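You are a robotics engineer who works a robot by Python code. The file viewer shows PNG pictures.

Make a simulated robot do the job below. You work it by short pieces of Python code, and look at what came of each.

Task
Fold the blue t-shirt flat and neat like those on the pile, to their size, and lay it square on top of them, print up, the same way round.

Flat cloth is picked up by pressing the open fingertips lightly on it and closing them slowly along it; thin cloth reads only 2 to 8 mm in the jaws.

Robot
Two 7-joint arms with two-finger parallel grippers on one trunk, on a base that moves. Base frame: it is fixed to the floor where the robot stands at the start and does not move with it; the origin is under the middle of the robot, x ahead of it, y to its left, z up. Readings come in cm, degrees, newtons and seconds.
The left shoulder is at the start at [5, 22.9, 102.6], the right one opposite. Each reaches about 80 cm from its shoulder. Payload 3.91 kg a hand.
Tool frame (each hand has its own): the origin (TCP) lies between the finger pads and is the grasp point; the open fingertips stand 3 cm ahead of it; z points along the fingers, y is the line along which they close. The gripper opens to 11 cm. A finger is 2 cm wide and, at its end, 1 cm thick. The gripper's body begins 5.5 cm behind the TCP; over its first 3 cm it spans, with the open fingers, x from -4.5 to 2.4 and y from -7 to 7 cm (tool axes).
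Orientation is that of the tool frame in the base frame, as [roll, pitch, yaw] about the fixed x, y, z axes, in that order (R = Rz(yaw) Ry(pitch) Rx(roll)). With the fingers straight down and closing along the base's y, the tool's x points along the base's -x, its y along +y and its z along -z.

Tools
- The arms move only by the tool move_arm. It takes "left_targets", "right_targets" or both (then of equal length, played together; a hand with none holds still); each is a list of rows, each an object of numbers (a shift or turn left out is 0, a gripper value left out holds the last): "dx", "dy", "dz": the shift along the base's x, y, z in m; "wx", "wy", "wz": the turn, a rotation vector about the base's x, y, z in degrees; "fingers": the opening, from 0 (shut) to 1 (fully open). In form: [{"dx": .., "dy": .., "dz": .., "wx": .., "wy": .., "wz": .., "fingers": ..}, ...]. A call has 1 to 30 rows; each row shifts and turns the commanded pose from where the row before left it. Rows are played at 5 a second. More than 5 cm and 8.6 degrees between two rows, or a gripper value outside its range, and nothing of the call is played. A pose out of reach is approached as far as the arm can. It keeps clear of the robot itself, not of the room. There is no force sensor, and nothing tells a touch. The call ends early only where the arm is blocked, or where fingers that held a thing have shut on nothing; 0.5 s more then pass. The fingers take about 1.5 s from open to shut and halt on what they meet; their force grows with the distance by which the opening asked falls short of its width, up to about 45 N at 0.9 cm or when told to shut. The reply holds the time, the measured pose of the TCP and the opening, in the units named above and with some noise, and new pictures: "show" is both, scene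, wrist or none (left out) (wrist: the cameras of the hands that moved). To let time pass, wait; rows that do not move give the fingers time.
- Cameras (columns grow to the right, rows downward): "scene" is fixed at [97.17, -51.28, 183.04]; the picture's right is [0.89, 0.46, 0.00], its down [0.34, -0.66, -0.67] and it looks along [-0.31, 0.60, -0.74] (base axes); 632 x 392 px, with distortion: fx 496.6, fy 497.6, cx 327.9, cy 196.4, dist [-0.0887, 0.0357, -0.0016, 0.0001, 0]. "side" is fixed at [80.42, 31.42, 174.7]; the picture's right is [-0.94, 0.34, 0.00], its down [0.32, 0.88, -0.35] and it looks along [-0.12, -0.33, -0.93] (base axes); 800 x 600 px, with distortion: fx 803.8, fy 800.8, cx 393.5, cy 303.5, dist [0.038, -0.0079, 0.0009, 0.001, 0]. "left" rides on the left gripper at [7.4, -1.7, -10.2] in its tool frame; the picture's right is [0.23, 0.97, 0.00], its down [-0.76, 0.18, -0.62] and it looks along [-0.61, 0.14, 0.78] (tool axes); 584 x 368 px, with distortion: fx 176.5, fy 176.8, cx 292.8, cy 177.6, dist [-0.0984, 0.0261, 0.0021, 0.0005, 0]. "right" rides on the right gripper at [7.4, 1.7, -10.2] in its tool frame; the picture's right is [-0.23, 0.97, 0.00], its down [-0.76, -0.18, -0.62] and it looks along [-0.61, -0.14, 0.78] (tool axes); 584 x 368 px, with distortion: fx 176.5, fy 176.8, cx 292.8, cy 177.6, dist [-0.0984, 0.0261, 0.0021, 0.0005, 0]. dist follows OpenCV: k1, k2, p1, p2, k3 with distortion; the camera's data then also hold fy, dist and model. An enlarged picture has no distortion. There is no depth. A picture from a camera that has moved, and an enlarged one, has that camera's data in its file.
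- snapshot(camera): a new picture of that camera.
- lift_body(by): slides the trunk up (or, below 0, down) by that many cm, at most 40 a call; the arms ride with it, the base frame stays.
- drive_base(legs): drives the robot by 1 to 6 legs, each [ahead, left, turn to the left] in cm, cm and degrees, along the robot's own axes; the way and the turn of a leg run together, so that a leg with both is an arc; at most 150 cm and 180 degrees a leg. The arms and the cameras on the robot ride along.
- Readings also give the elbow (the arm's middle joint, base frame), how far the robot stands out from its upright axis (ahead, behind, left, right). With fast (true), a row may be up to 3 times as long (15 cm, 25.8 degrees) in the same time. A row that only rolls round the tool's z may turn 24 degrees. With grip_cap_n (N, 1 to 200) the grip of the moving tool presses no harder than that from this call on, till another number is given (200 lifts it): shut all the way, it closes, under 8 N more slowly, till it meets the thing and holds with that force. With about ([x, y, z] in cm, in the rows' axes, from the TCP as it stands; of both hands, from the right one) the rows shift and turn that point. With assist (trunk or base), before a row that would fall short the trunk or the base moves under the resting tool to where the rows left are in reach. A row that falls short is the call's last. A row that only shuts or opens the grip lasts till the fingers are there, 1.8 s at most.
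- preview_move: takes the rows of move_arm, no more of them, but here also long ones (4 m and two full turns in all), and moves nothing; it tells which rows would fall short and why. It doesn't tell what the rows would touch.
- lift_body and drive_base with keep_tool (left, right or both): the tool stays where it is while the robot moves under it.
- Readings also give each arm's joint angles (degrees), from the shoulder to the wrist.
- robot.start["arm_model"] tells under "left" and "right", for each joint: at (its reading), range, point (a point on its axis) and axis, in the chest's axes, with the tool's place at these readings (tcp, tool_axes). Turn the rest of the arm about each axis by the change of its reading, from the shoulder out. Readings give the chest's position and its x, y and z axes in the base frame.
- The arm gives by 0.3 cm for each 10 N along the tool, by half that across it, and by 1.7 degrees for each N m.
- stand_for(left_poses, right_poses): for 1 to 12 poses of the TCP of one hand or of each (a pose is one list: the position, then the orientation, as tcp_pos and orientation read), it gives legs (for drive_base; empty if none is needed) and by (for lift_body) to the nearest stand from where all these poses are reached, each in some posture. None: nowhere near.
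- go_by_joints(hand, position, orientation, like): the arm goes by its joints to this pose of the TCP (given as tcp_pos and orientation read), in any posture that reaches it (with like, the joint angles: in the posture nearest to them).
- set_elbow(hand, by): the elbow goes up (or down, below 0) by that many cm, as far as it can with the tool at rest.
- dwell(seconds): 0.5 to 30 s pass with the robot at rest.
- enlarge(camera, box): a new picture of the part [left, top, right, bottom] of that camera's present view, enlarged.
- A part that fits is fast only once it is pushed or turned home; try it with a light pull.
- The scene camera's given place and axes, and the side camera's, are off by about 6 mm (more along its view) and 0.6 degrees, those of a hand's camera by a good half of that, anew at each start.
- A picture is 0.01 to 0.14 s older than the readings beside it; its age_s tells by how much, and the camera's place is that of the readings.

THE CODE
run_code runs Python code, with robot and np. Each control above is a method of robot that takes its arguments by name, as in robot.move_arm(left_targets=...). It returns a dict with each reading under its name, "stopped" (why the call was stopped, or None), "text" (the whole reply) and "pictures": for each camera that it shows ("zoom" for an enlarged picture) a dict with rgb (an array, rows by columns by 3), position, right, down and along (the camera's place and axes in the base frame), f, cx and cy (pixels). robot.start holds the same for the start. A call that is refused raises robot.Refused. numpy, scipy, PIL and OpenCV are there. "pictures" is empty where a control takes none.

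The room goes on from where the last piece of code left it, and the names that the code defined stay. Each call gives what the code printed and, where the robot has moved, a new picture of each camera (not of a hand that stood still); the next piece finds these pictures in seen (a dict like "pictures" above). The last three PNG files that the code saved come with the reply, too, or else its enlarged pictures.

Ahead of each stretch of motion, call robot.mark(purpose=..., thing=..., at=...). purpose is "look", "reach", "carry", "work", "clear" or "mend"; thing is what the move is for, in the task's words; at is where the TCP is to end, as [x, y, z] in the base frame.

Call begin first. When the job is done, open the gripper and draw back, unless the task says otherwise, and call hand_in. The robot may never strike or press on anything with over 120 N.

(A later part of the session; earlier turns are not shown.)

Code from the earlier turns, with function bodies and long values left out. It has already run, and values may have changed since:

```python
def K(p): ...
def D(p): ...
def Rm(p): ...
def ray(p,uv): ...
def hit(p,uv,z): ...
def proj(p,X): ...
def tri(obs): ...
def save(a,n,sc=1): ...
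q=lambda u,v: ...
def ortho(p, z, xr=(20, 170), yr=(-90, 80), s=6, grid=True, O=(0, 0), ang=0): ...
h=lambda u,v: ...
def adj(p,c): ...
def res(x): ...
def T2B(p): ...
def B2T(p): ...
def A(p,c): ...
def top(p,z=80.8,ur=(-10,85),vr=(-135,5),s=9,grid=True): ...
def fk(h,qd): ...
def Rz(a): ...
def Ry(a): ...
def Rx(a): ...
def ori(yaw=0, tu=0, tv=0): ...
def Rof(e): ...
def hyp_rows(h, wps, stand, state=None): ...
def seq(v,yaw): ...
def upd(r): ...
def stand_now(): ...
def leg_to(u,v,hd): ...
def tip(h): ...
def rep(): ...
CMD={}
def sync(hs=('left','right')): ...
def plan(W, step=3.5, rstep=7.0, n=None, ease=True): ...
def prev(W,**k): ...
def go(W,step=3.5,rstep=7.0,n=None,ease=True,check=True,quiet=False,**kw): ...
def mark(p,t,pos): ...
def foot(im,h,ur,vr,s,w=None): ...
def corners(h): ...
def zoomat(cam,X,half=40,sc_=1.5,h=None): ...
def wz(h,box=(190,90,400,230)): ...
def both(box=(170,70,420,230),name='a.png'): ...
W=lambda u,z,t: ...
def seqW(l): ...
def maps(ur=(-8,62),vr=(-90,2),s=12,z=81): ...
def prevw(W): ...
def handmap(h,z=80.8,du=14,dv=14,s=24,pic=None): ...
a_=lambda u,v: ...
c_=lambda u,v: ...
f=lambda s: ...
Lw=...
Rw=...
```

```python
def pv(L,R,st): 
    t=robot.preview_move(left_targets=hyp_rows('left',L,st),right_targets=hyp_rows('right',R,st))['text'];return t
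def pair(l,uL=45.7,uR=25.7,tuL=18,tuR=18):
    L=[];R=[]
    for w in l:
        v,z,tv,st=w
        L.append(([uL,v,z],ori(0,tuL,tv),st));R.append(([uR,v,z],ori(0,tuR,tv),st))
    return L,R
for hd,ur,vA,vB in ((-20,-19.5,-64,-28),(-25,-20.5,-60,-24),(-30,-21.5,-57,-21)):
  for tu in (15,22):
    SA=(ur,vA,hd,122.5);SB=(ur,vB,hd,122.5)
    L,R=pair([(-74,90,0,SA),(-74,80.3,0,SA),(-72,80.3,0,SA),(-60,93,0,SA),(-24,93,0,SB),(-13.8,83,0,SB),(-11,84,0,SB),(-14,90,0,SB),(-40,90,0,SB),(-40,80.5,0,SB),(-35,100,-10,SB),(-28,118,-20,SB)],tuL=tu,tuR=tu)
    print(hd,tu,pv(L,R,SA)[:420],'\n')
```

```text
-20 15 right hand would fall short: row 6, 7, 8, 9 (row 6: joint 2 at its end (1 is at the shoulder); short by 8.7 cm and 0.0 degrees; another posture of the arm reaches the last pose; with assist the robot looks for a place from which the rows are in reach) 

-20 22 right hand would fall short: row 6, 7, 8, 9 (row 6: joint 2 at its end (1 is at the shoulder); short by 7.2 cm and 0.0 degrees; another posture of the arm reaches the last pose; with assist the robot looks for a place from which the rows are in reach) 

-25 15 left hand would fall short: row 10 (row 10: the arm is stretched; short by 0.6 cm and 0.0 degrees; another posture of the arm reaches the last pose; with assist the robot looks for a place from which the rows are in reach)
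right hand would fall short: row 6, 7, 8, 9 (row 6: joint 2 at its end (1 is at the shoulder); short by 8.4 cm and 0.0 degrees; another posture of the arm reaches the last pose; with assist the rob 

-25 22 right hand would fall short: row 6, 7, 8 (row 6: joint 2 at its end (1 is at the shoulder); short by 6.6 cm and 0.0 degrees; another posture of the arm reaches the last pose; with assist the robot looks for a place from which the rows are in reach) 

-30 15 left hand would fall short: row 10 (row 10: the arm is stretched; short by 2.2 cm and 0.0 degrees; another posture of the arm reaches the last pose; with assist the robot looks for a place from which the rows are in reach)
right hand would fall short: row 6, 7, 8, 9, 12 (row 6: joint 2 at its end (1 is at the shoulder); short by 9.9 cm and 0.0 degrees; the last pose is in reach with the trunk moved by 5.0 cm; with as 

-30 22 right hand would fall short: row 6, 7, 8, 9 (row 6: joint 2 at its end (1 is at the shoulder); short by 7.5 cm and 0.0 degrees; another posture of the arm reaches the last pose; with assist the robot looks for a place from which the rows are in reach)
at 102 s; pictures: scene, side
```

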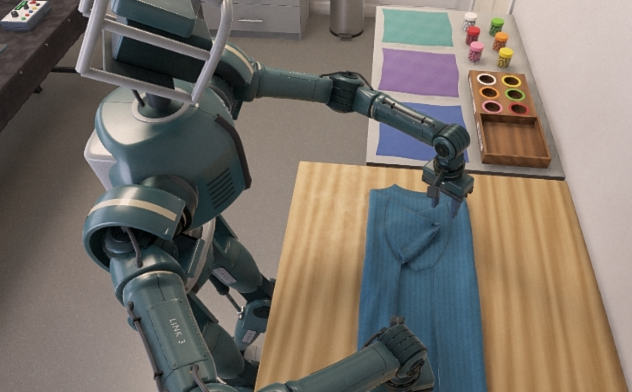

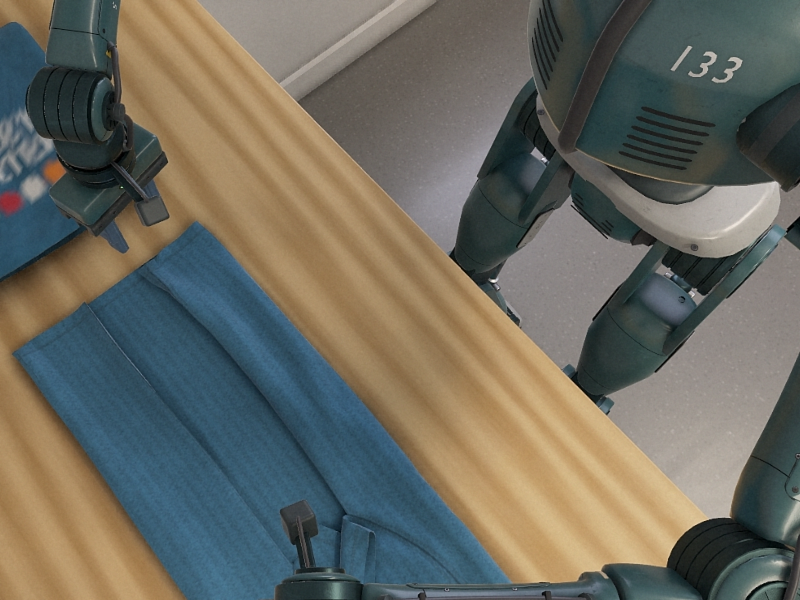

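```python
import re
def firstfail(t):
    m=[int(x) for x in re.findall(r'would fall short: row (\d+)',t)];return min(m) if m else None
for hd,ur in ((0,-18.5),(-10,-18.5),(-20,-19)):
  for tu in (15,25):
    for zc in (122.5,114.5):
      st=(ur,0,hd,zc);v0={0:12,-10:4,-20:-3}[hd];res_=[]
      for sg in (-1,1):
        vs=[v0+sg*2.5*i for i in range(13)]
        L,R=pair([(v0,92,0,st)]+[(v,80.3 if sg<0 else 83,0,st) for v in vs],tuL=tu,tuR=tu)
        t=pv(L,R,st);ff=firstfail(t);res_.append((vs[ff-3] if ff and ff>=3 else ff, re.findall(r'\(row \d+: ([^;(]*)',t)))
      print(hd,tu,zc,res_)
```

```text
0 15 122.5 [(2.0, ['the arm is stretched']), (19.5, ['joint 2 at its end '])]
0 15 114.5 [(-3.0, ['the arm is stretched']), (19.5, ['joint 2 at its end '])]
0 25 122.5 [(-3.0, ['joint 2 at its end ']), (19.5, ['joint 2 at its end '])]
0 25 114.5 [(-8.0, ['joint 2 at its end ']), (19.5, ['joint 2 at its end '])]
-10 15 122.5 [(-6.0, ['the arm is stretched']), (11.5, ['joint 2 at its end '])]
-10 15 114.5 [(-11.0, ['the arm is stretched']), (14.0, ['joint 2 at its end '])]
-10 25 122.5 [(-11.0, ['the arm is stretched']), (14.0, ['joint 2 at its end '])]
-10 25 114.5 [(-16.0, ['joint 2 at its end ']), (14.0, ['joint 2 at its end '])]
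-20 15 122.5 [(-13.0, ['joint 4 at its end ']), (7.0, ['joint 2 at its end '])]
-20 15 114.5 [(-18.0, ['joint 4 at its end ']), (7.0, ['joint 2 at its end '])]
-20 25 122.5 [(-18.0, ['the arm is stretched']), (7.0, ["the arm would meet the robot's body"])]
-20 25 114.5 [(-20.5, ['the arm is stretched']), (9.5, ['joint 2 at its end '])]
at 102 s; pictures: scene, side
```

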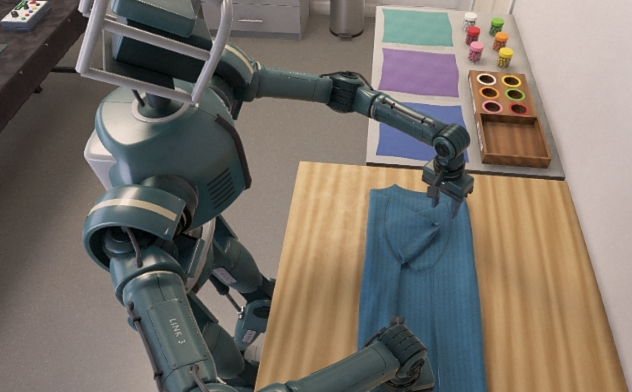

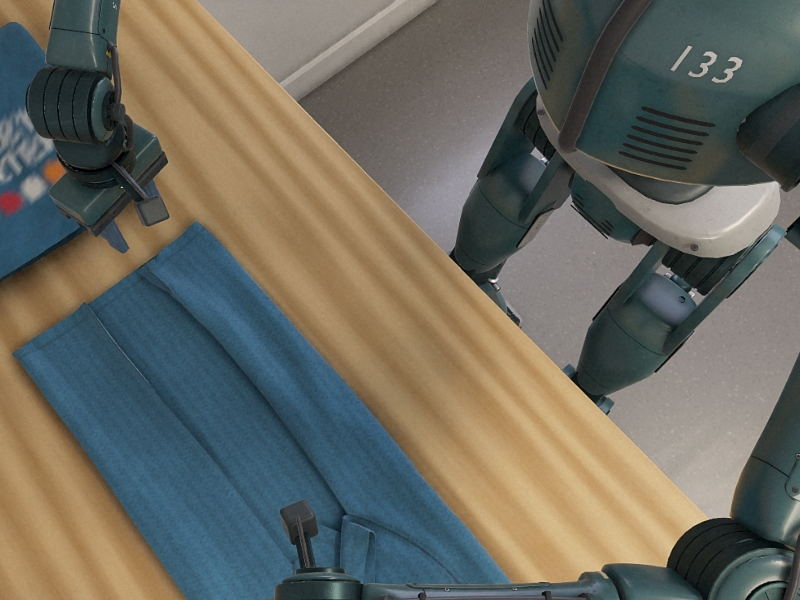

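```python
SA=(-18.5,-74,0,122.5);SB=(-18.5,-32,0,122.5)
for tuL,tuR in ((20,10),(22,14),(25,18)):
    L,R=pair([(-66,93,0,SA),(-74.4,86,0,SA),(-74.4,80.2,2,SA),(-72.2,80.2,2,SA),(-65.5,92.5,0,SA),(-23.5,92.5,-5,SB),(-14.2,83,-10,SB),(-12.5,83.5,-5,SB),(-13,90,0,SB),(-25,93,0,SB)],uL=44.7,uR=25.3,tuL=tuL,tuR=tuR)
    print(tuL,tuR,pv(L,R,SA)[:500],'\n')
```

```text
20 10 right hand would fall short: row 7, 8, 9 (row 7: joint 2 at its end (1 is at the shoulder); short by 2.8 cm and 1.0 degrees; another posture of the arm reaches the last pose; with assist the robot looks for a place from which the rows are in reach) 

22 14 right hand would fall short: row 7, 8, 9 (row 7: joint 2 at its end (1 is at the shoulder); short by 2.3 cm and 1.0 degrees; another posture of the arm reaches the last pose; with assist the robot looks for a place from which the rows are in reach) 

25 18 right hand would fall short: row 7, 8 (row 7: joint 2 at its end (1 is at the shoulder); short by 2.0 cm and 1.0 degrees; another posture of the arm reaches the last pose; with assist the robot looks for a place from which the rows are in reach)
at 102 s; pictures: scene, side
```

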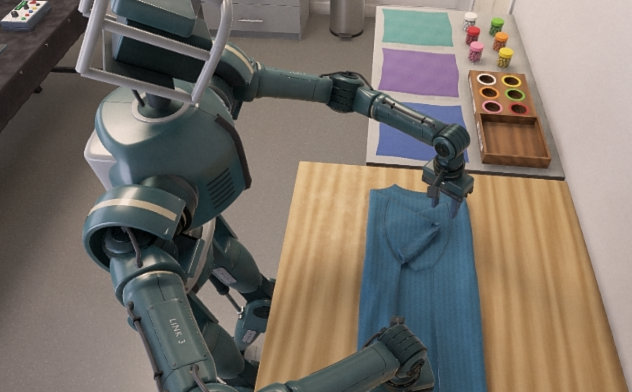

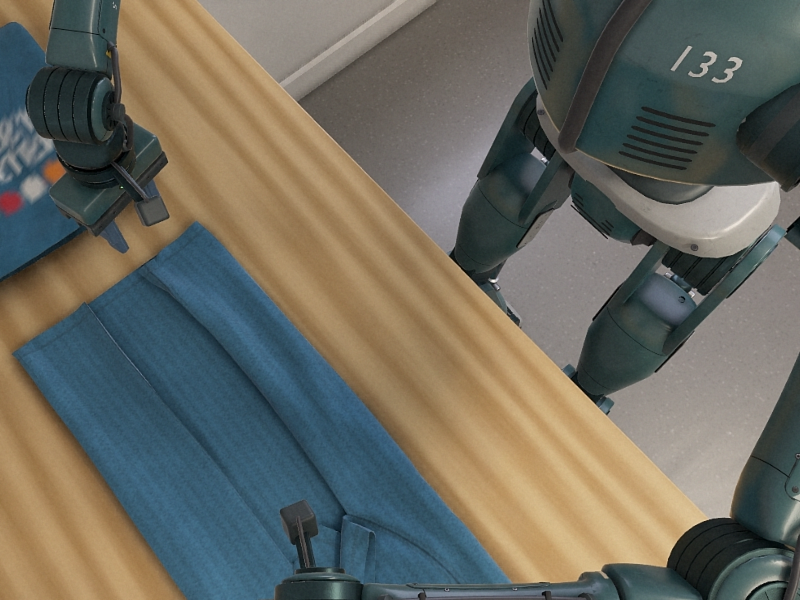

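```python
SA=(-18.5,-74,0,122.5);SB=(-18.5,-30,0,122.5)
L,R=pair([(-66,93,0,SA),(-74.4,86,0,SA),(-74.4,80.2,2,SA),(-72.2,80.2,2,SA),(-67,91.5,0,SA),(-23,91.5,0,SB),(-14.2,83,0,SB),(-12.5,83.5,0,SB),(-13,90,0,SB),(-25,93,0,SB)],uL=44.7,uR=25.3,tuL=20,tuR=10)
t=pv(L,R,SA);print(t)
assert 'every row' in t
mark('reach','hem of the blue t-shirt',[25.3,-74.4,80.3])
lg=leg_to(-18.5,-74,0);print(lg)
r=upd(robot.drive_base(legs=[lg],keep_tool='right'));sync();rep()
```

```text
every row is in reach
[0.03223180828403232, -31.03324712908893, -0.09999999999999787]
t 108.6 stopped None stand [-18.39 -73.9    0.5  122.49] [63.0, 30.0, 41.0, 34.0]
left tip [ 40.12 -57.71  93.02] z [ 0.1  -0.   -0.99] y [-0.76  0.64 -0.08] grip 4.39 q [68.3, 23.8, -66.0, 69.5, 62.5, -91.5, 89.8] elbow [ 13.7  -39.98 112.5 ]
right tip [ 28.96 -74.19  92.07] z [ 0.07 -0.   -1.  ] y [0.96 0.26 0.07] grip 4.64 q [93.7, 11.4, -110.3, 86.1, -88.9, 69.7, -30.1] elbow [  17.55 -100.84  123.81]
at 109 s; pictures: scene, left, side
```

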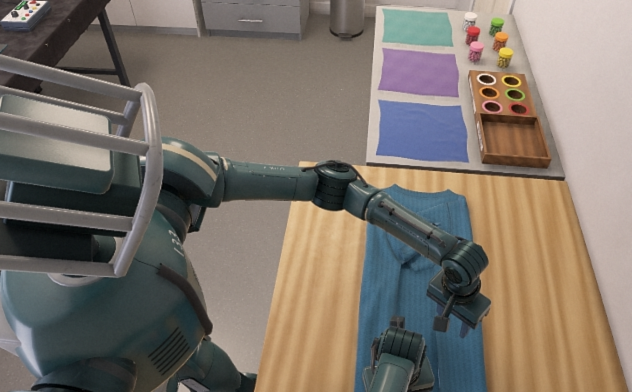

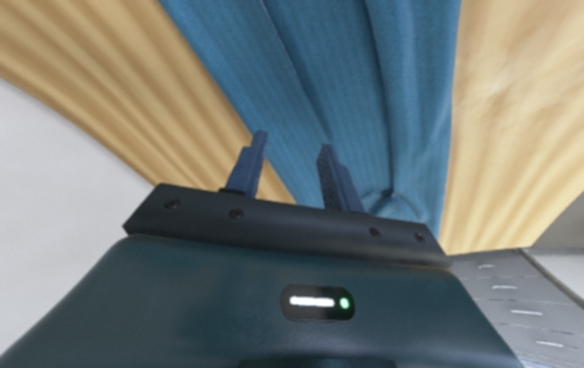

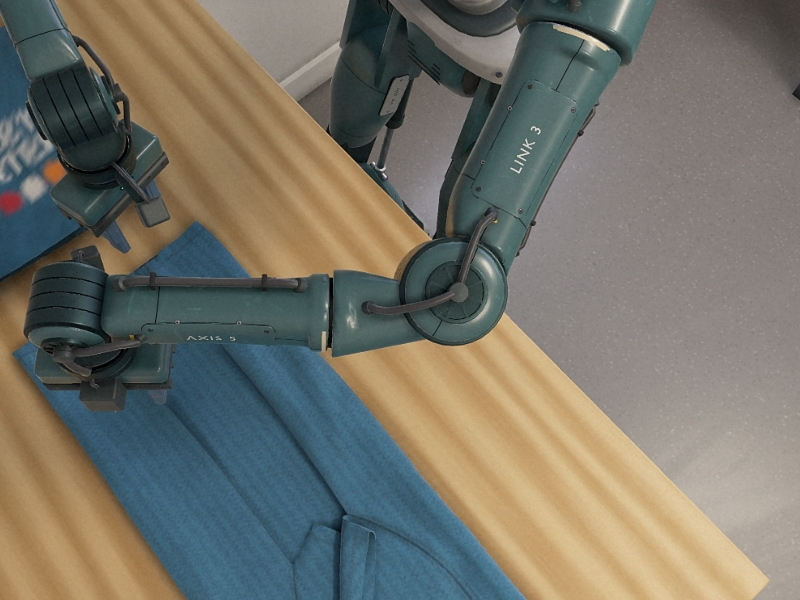

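```python
mark('reach','hem of the blue t-shirt',[44.7,-74.3,80.3])
r=go({'left':[([44.5,-68,90],ori(18,15),.41),([44.7,-74.3,84],ori(0,20,2),.41)],'right':[([26,-74.4,89],ori(-25,8),.41),([25.3,-74.3,84],ori(0,10,2),.41)]},step=3,rstep=7.5)
save(np.hstack([handmap('left',81,10,10,32)[:636,:636],handmap('right',81,10,10,32)[:636,:636]]),'a.png')
```

```text
t 111.5 stopped None stand [-18.4  -73.92   0.5  122.49] [64.0, 30.0, 30.0, 34.0]
left tip [ 44.67 -74.33  83.98] z [ 0.34  0.03 -0.94] y [-0.    1.    0.04] grip 4.39 q [66.7, -6.0, -79.1, 38.4, 48.8, -67.5, 48.3] elbow [ 14.69 -55.99 110.7 ]
right tip [ 25.24 -74.29  83.98] z [ 0.17  0.03 -0.98] y [-0.    1.    0.03] grip 4.64 q [88.5, 11.1, -119.8, 94.8, -106.0, 58.0, -88.3] elbow [  17.53 -100.85  120.72]
left err [-0.03 -0.03 -0.02]
right err [-0.06  0.01 -0.02]
at 111 s; pictures: scene, right, left, side, a.png
```

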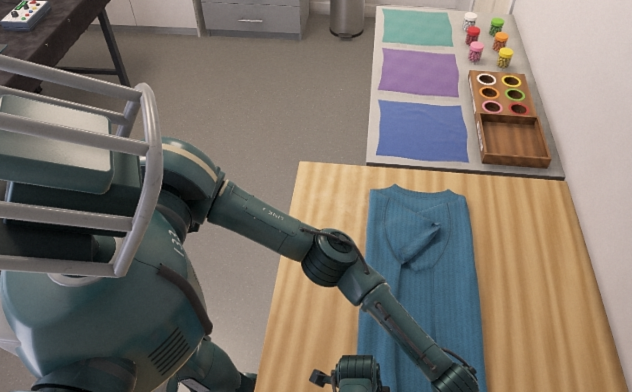

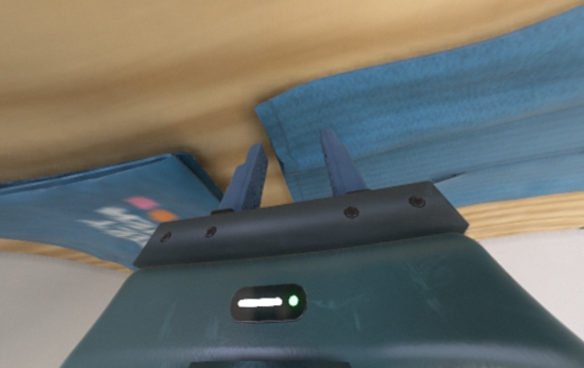

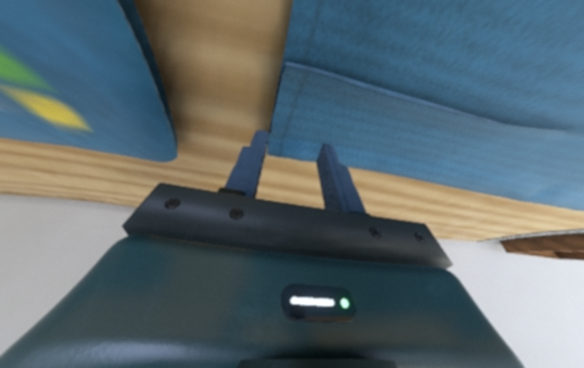

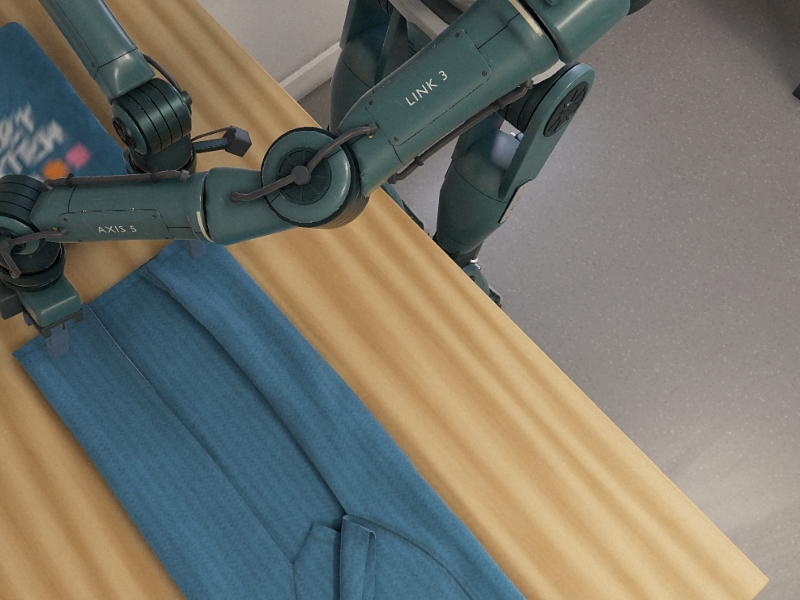

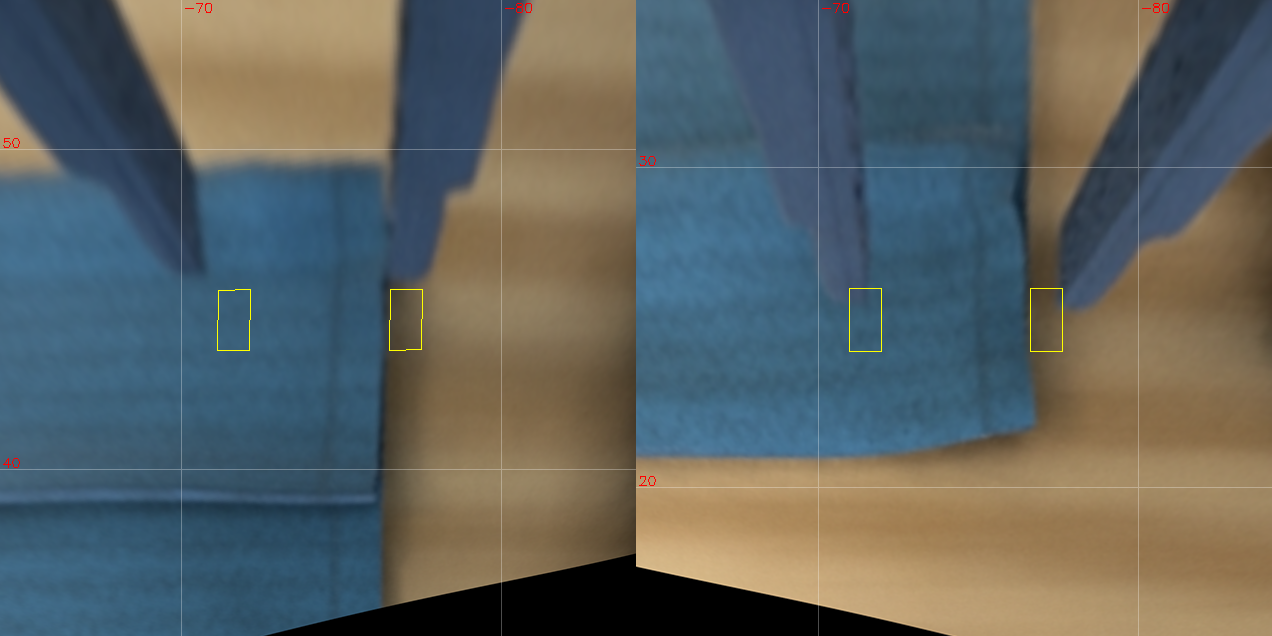

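```python
def press(tg,want=.22,first=4):
    r=go({h:[(list(p[:2])+[p[2]+1.5],None),(p,None)] for h,p in tg.items()},n=first,quiet=True)
    for i in range(4):
        er={h:tip(h)[0][2]-CMD[h][0][2] for h in tg}
        if all(e>want-.08 for e in er.values()): break
        r=go({h:[(CMD[h][0]-[0,0,0 if e>want-.08 else (want-e if e>.07 else .28)],None)] for h,e in er.items()},n=1,quiet=True,check=False)
    rep()
press({'left':[44.7,-73.55,80.7],'right':[25.3,-73.7,80.25]})
both()
```

```text
left err [-0.02  0.    0.31]
right err [-0.04  0.01  0.41]
t 113.0 stopped None stand [-18.54 -73.9    0.5  122.48] [64.0, 30.0, 30.0, 32.0]
left tip [ 44.68 -73.55  81.01] z [ 0.34  0.03 -0.94] y [-0.    1.    0.03] grip 4.39 q [64.2, -7.5, -79.0, 32.9, 48.0, -62.8, 46.1] elbow [ 14.06 -56.76 109.59]
right tip [ 25.26 -73.69  80.66] z [ 0.18  0.03 -0.98] y [-0.    1.    0.03] grip 4.46 q [85.0, 8.0, -122.4, 89.9, -108.1, 55.0, -87.6] elbow [ 17.52 -99.24 118.7 ]
at 113 s; pictures: scene, right, left, side, a.png
```

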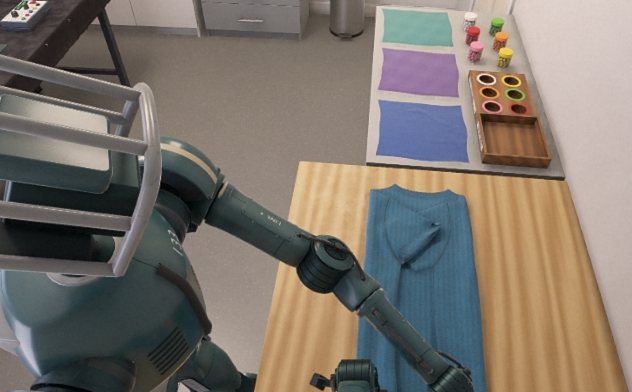

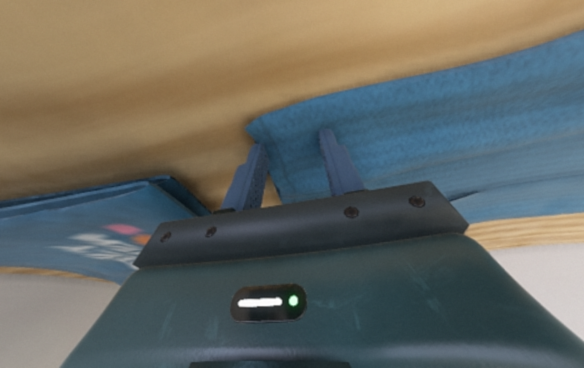

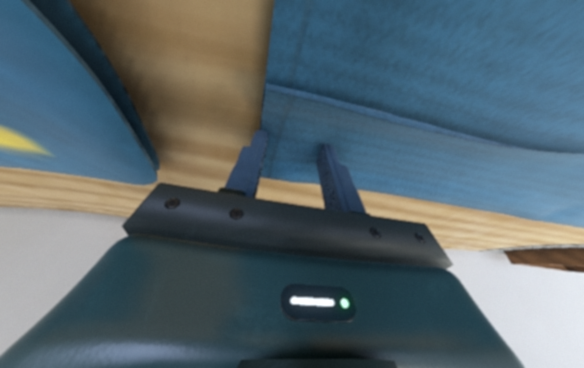

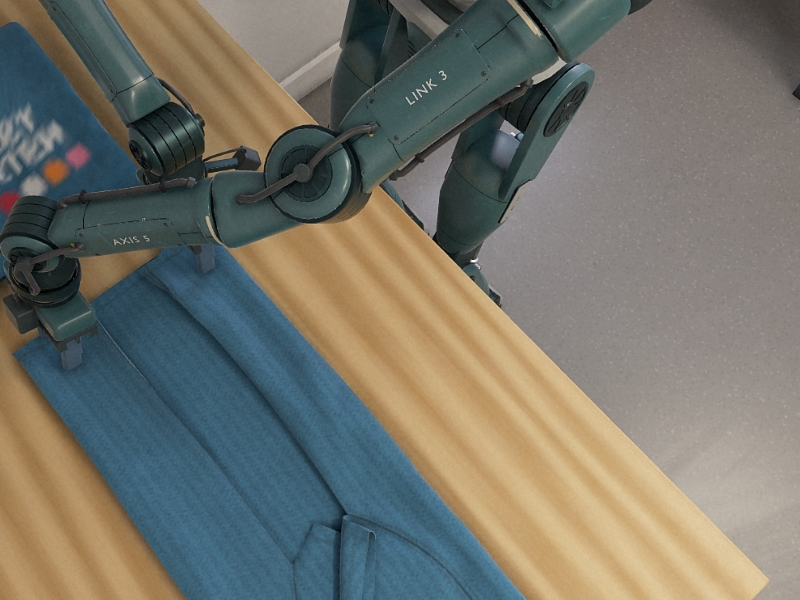

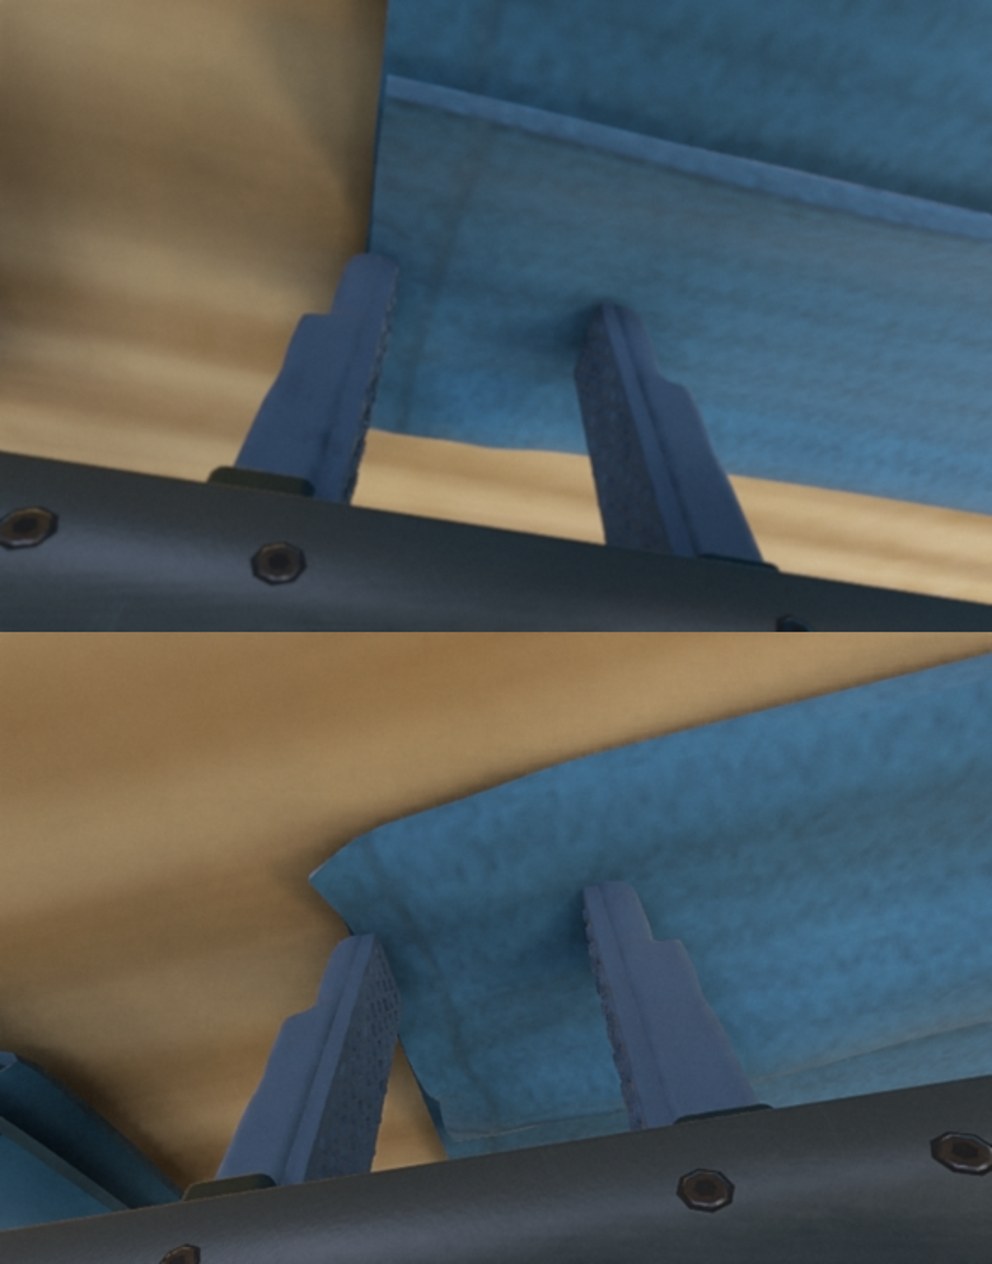

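```python
mark('work','hem of the blue t-shirt',[44.7,-71.7,80.7])
r=go({'left':[([44.7,-71.7,80.72],ori(0,20,0),0)],'right':[([25.3,-71.85,80.33],ori(0,10,0),0)]},n=8,ease=False)
both()
```

```text
t 115.0 stopped None stand [-18.49 -73.92   0.5  122.54] [64.0, 30.0, 30.0, 30.0]
left tip [ 44.7  -71.85  80.97] z [ 0.35 -0.   -0.94] y [0. 1. 0.] grip 0.58 q [64.1, -2.0, -80.4, 39.7, 50.4, -62.2, 47.2] elbow [ 14.35 -53.84 109.31]
right tip [ 25.29 -71.9   80.63] z [ 0.18 -0.01 -0.98] y [-0.    1.   -0.01] grip 0.4 q [84.3, 3.6, -121.8, 86.0, -106.2, 57.8, -88.0] elbow [ 17.6  -96.79 118.41]
left err [ 0.   -0.15  0.25]
right err [-0.01 -0.05  0.3 ]
at 115 s; pictures: scene, right, left, side, a.png
```

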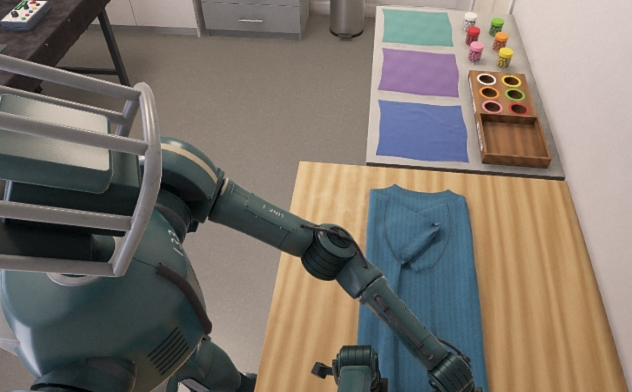

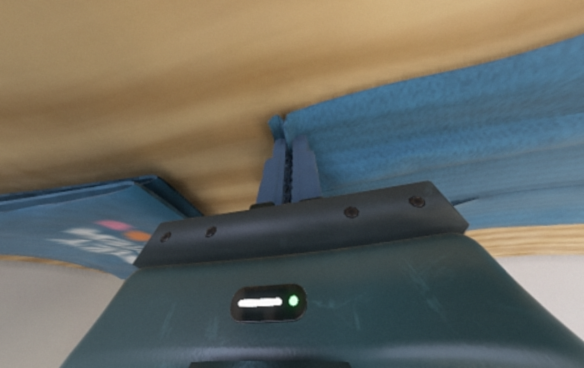

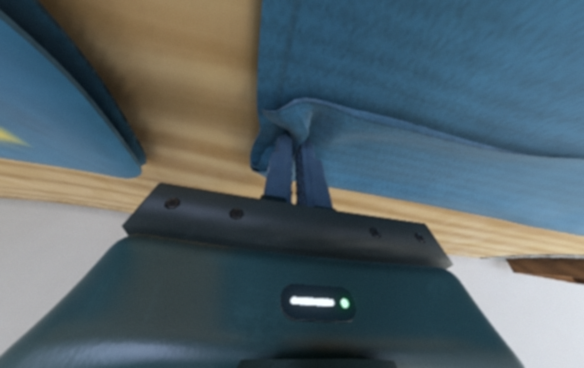

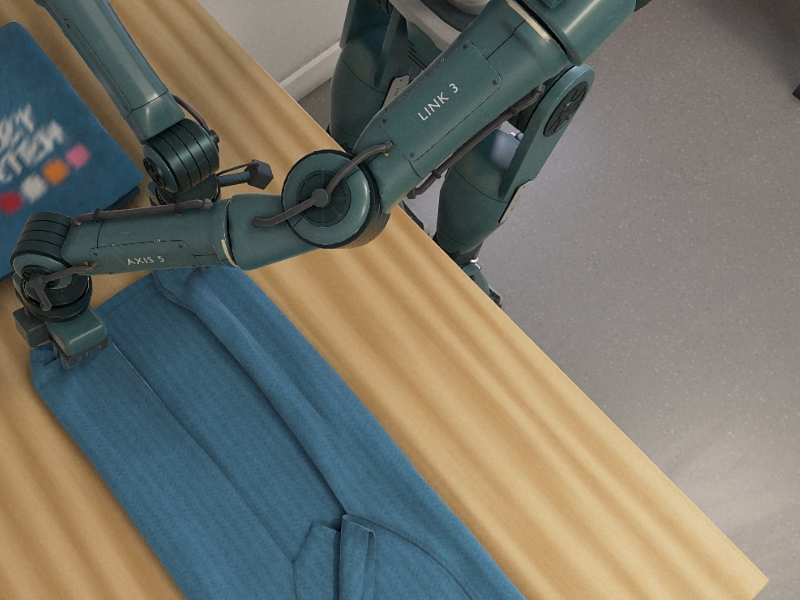

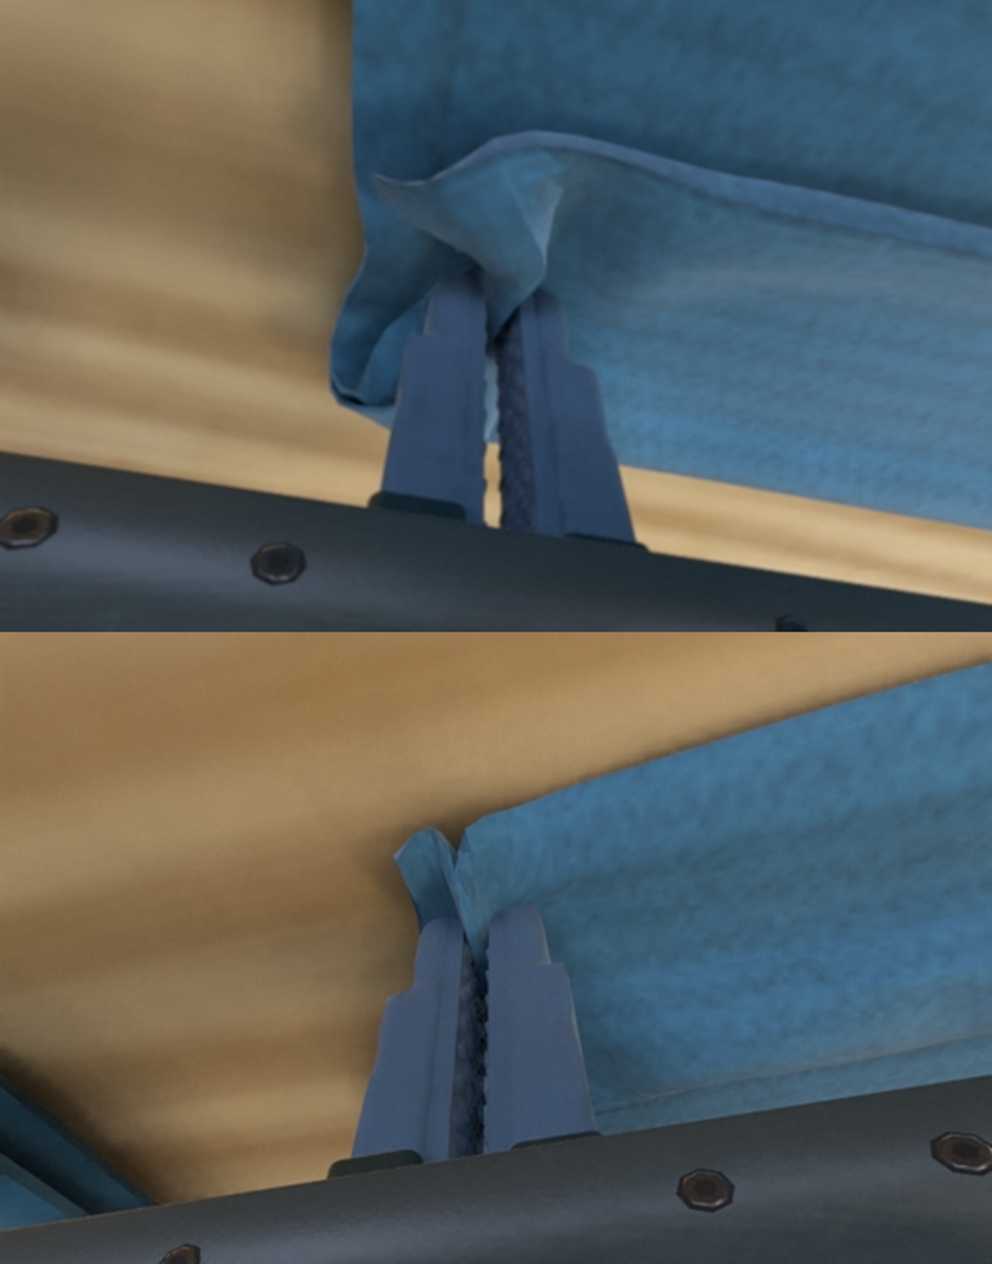

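```python
a=robot.enlarge(camera='left',box=[180,0,400,140])['pictures']['zoom'];save(a['rgb'],'a.png',2)
b=robot.enlarge(camera='right',box=[235,95,345,170])['pictures']['zoom'];save(b['rgb'],'b.png',2)
c=robot.enlarge(camera='side',box=[0,230,260,420])['pictures']['zoom'];save(c['rgb'],'c.png',1.5)
```

```text
at 115 s; pictures: a.png, b.png, c.png
```

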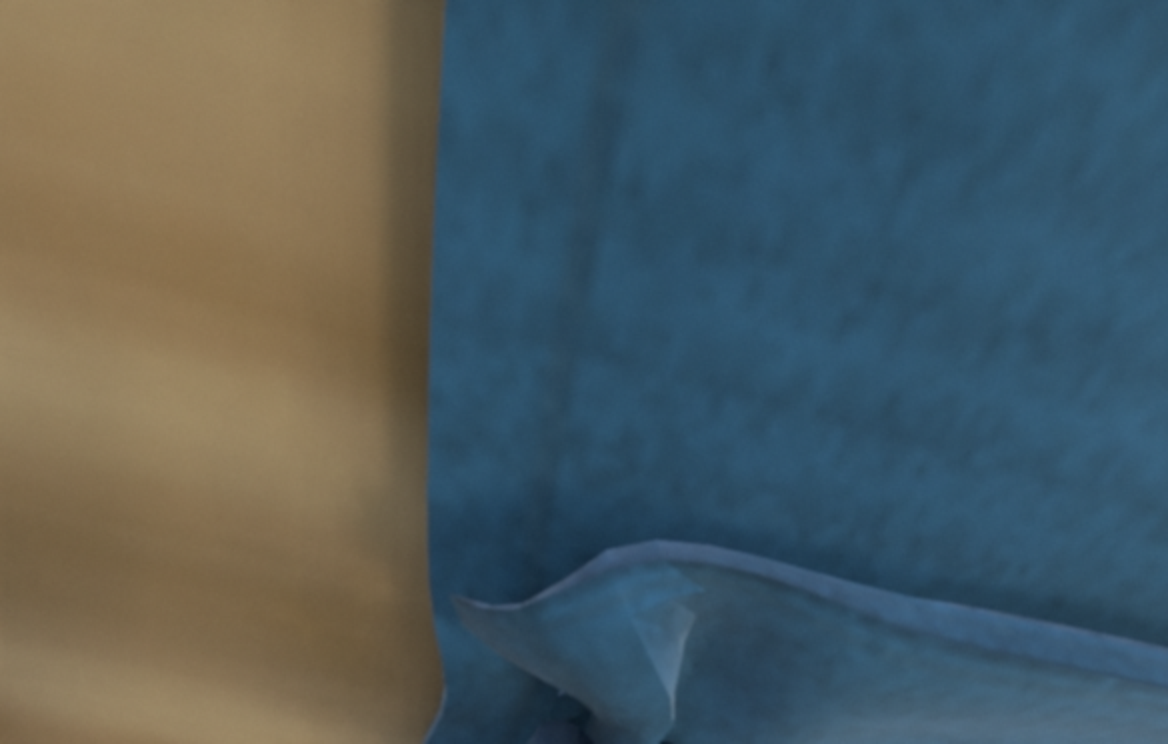

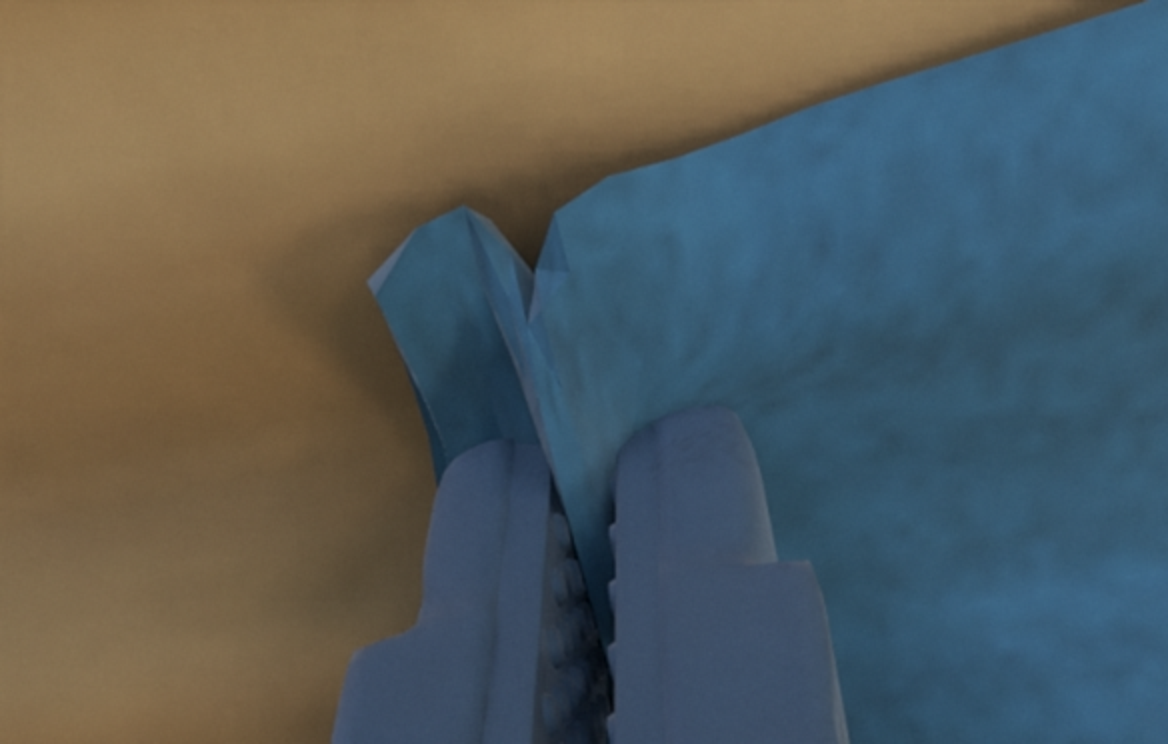

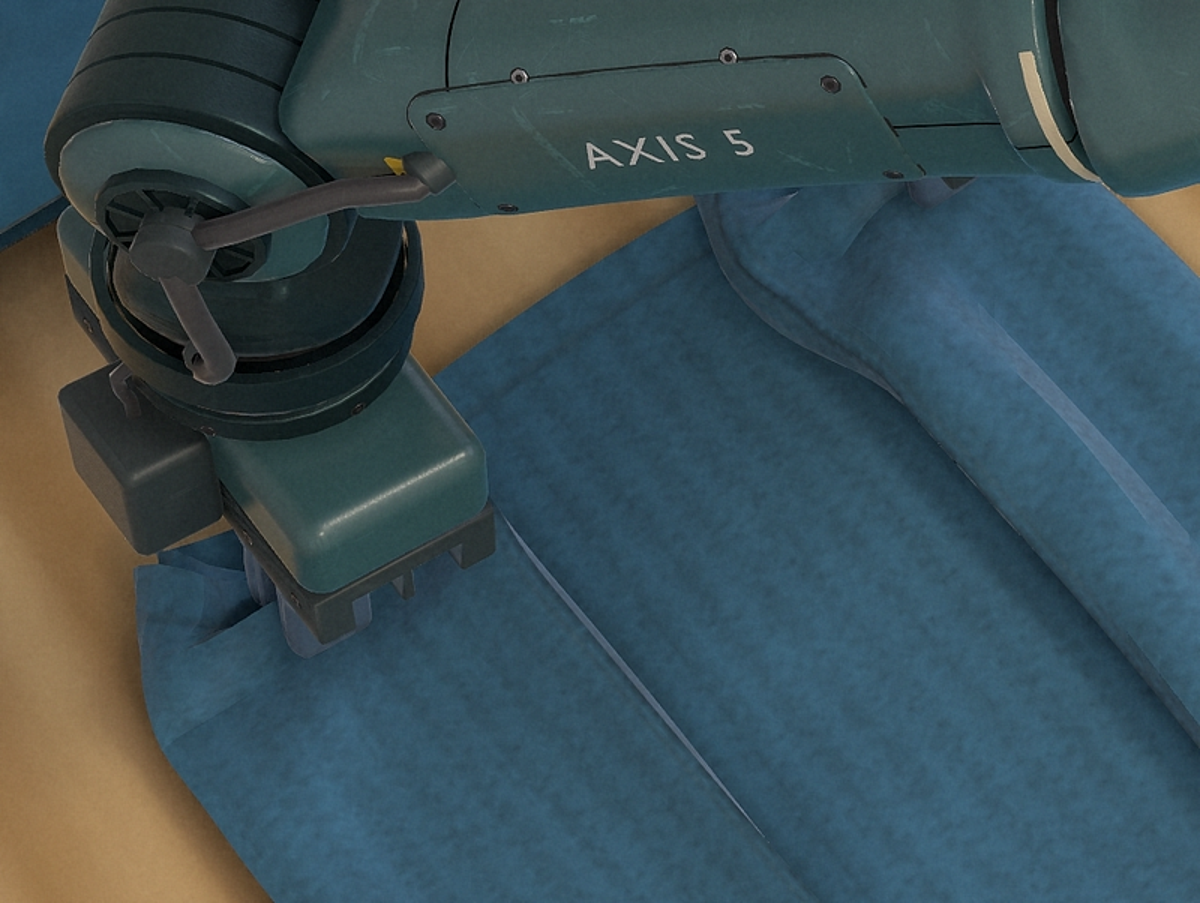

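```python
mark('mend','hem of the blue t-shirt',[44.7,-73.9,80.7])
r=go({'left':[([44.7,-71.8,81.7],None)]},n=1,quiet=True,check=False)
r=go({'left':[([44.7,-73.9,81.9],ori(0,20,2),.43)]},n=5,ease=False)
save(wz('left',(200,60,400,200))['rgb'],'a.png',2);save(handmap('left',80.8,8,8,50),'b.png')
```

```text
left err [-0.07  0.03  0.04]
t 117.5 stopped None stand [-18.45 -73.94   0.5  122.54] [64.0, 30.0, 30.0, 30.0]
left tip [ 44.68 -73.9   81.95] z [ 0.34  0.03 -0.94] y [-0.    1.    0.04] grip 4.75 q [65.5, -7.3, -80.5, 34.1, 49.5, -64.0, 47.0] elbow [ 14.3  -56.72 110.18]
right tip [ 25.3  -71.9   80.62] z [ 0.18 -0.   -0.98] y [-0.    1.   -0.01] grip 0.4 q [84.3, 3.6, -121.8, 86.0, -106.2, 57.8, -88.0] elbow [ 17.6  -96.79 118.41]
left err [-0.02 -0.    0.05]
at 118 s; pictures: scene, left, side, a.png, b.png
```

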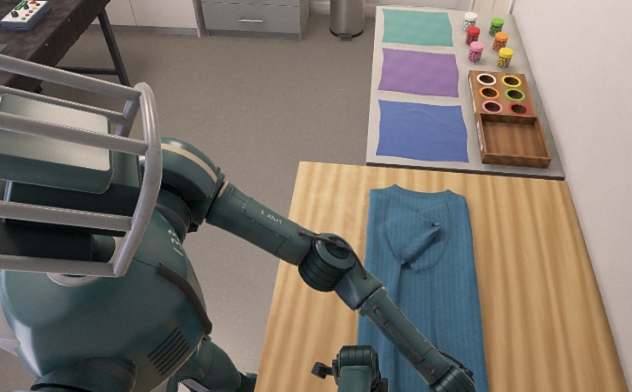

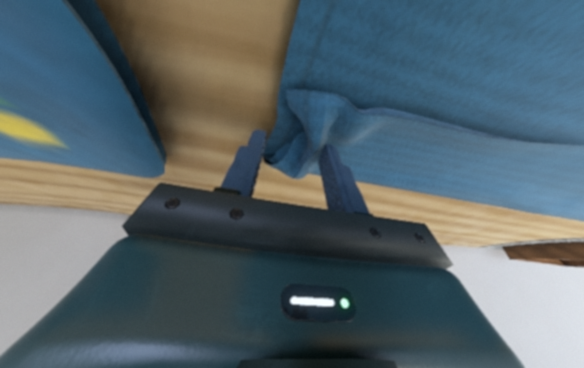

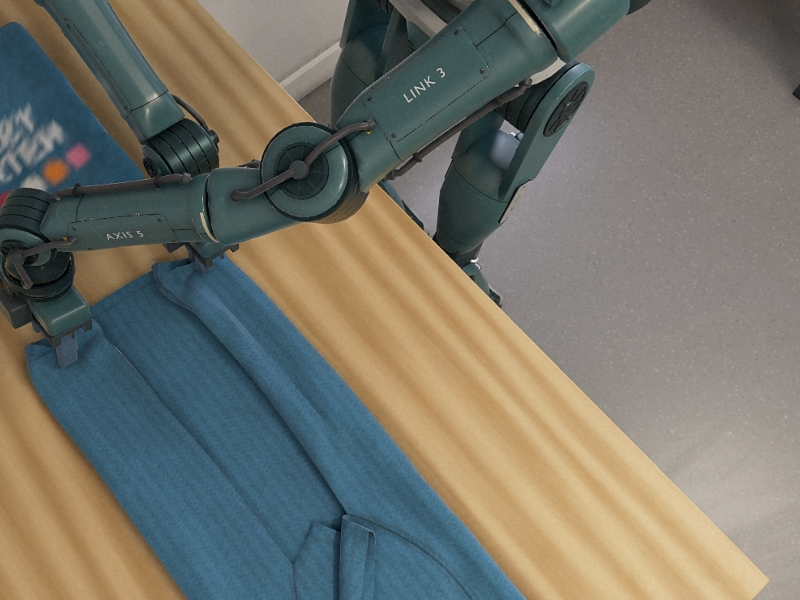

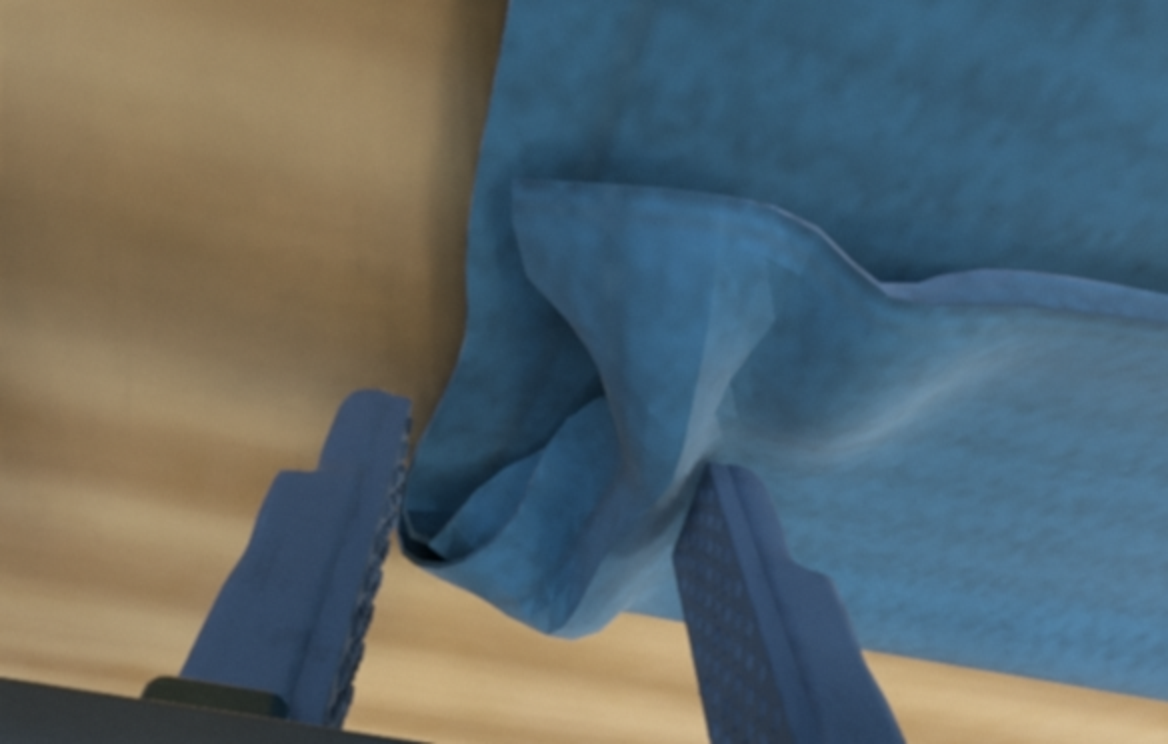

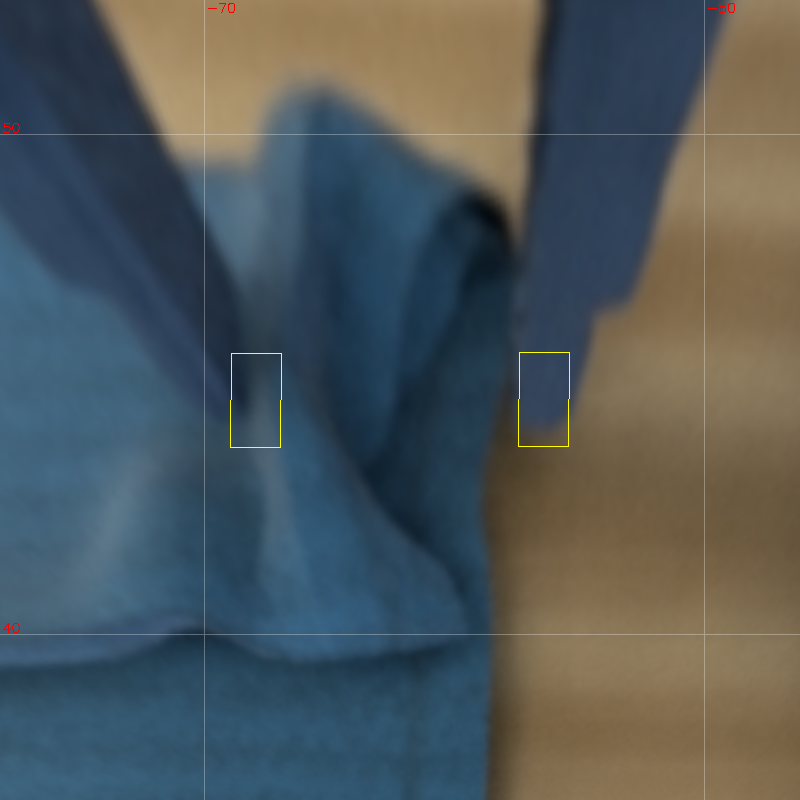

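```python
r=go({'left':[([44.6,-72.8,81.8],ori(0,20,3)),([44.6,-72.8,80.6],None)]},n=3)
save(wz('left',(200,60,400,200))['rgb'],'a.png',2)
er=tip('left')[0][2]-80.6;print(er)
if er>.2:
    r=go({'left':[([44.6,-70.9,80.62],ori(0,20,2),0)]},n=8,ease=False)
    save(wz('left',(200,60,400,200))['rgb'],'b.png',2)
```

```text
t 118.5 stopped None stand [-18.53 -73.93   0.5  122.55] [64.0, 30.0, 30.0, 30.0]
left tip [ 44.56 -72.85  80.89] z [ 0.34  0.05 -0.94] y [-0.    1.    0.05] grip 4.75 q [64.4, -6.6, -80.6, 33.9, 48.6, -63.2, 46.6] elbow [ 14.14 -56.33 109.6 ]
right tip [ 25.28 -71.89  80.63] z [ 0.18 -0.   -0.98] y [-0.    1.   -0.01] grip 0.4 q [84.3, 3.6, -121.9, 85.9, -106.3, 57.7, -88.0] elbow [ 17.6  -96.79 118.41]
left err [-0.04 -0.05  0.29]
0.28504737793099366
t 120.5 stopped None stand [-18.5  -73.95   0.5  122.54] [64.0, 30.0, 30.0, 30.0]
left tip [ 44.59 -71.03  80.87] z [ 0.35  0.03 -0.94] y [0.01 1.   0.03] grip 0.76 q [63.7, -1.5, -80.1, 40.5, 48.4, -63.6, 47.2] elbow [ 14.37 -53.53 109.1 ]
right tip [ 25.29 -71.89  80.63] z [ 0.18 -0.   -0.98] y [-0.    1.   -0.01] grip 0.4 q [84.3, 3.6, -121.8, 86.0, -106.2, 57.7, -88.0] elbow [ 17.6  -96.79 118.41]
left err [-0.01 -0.13  0.25]
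at 121 s; pictures: scene, left, side, a.png, b.png
```

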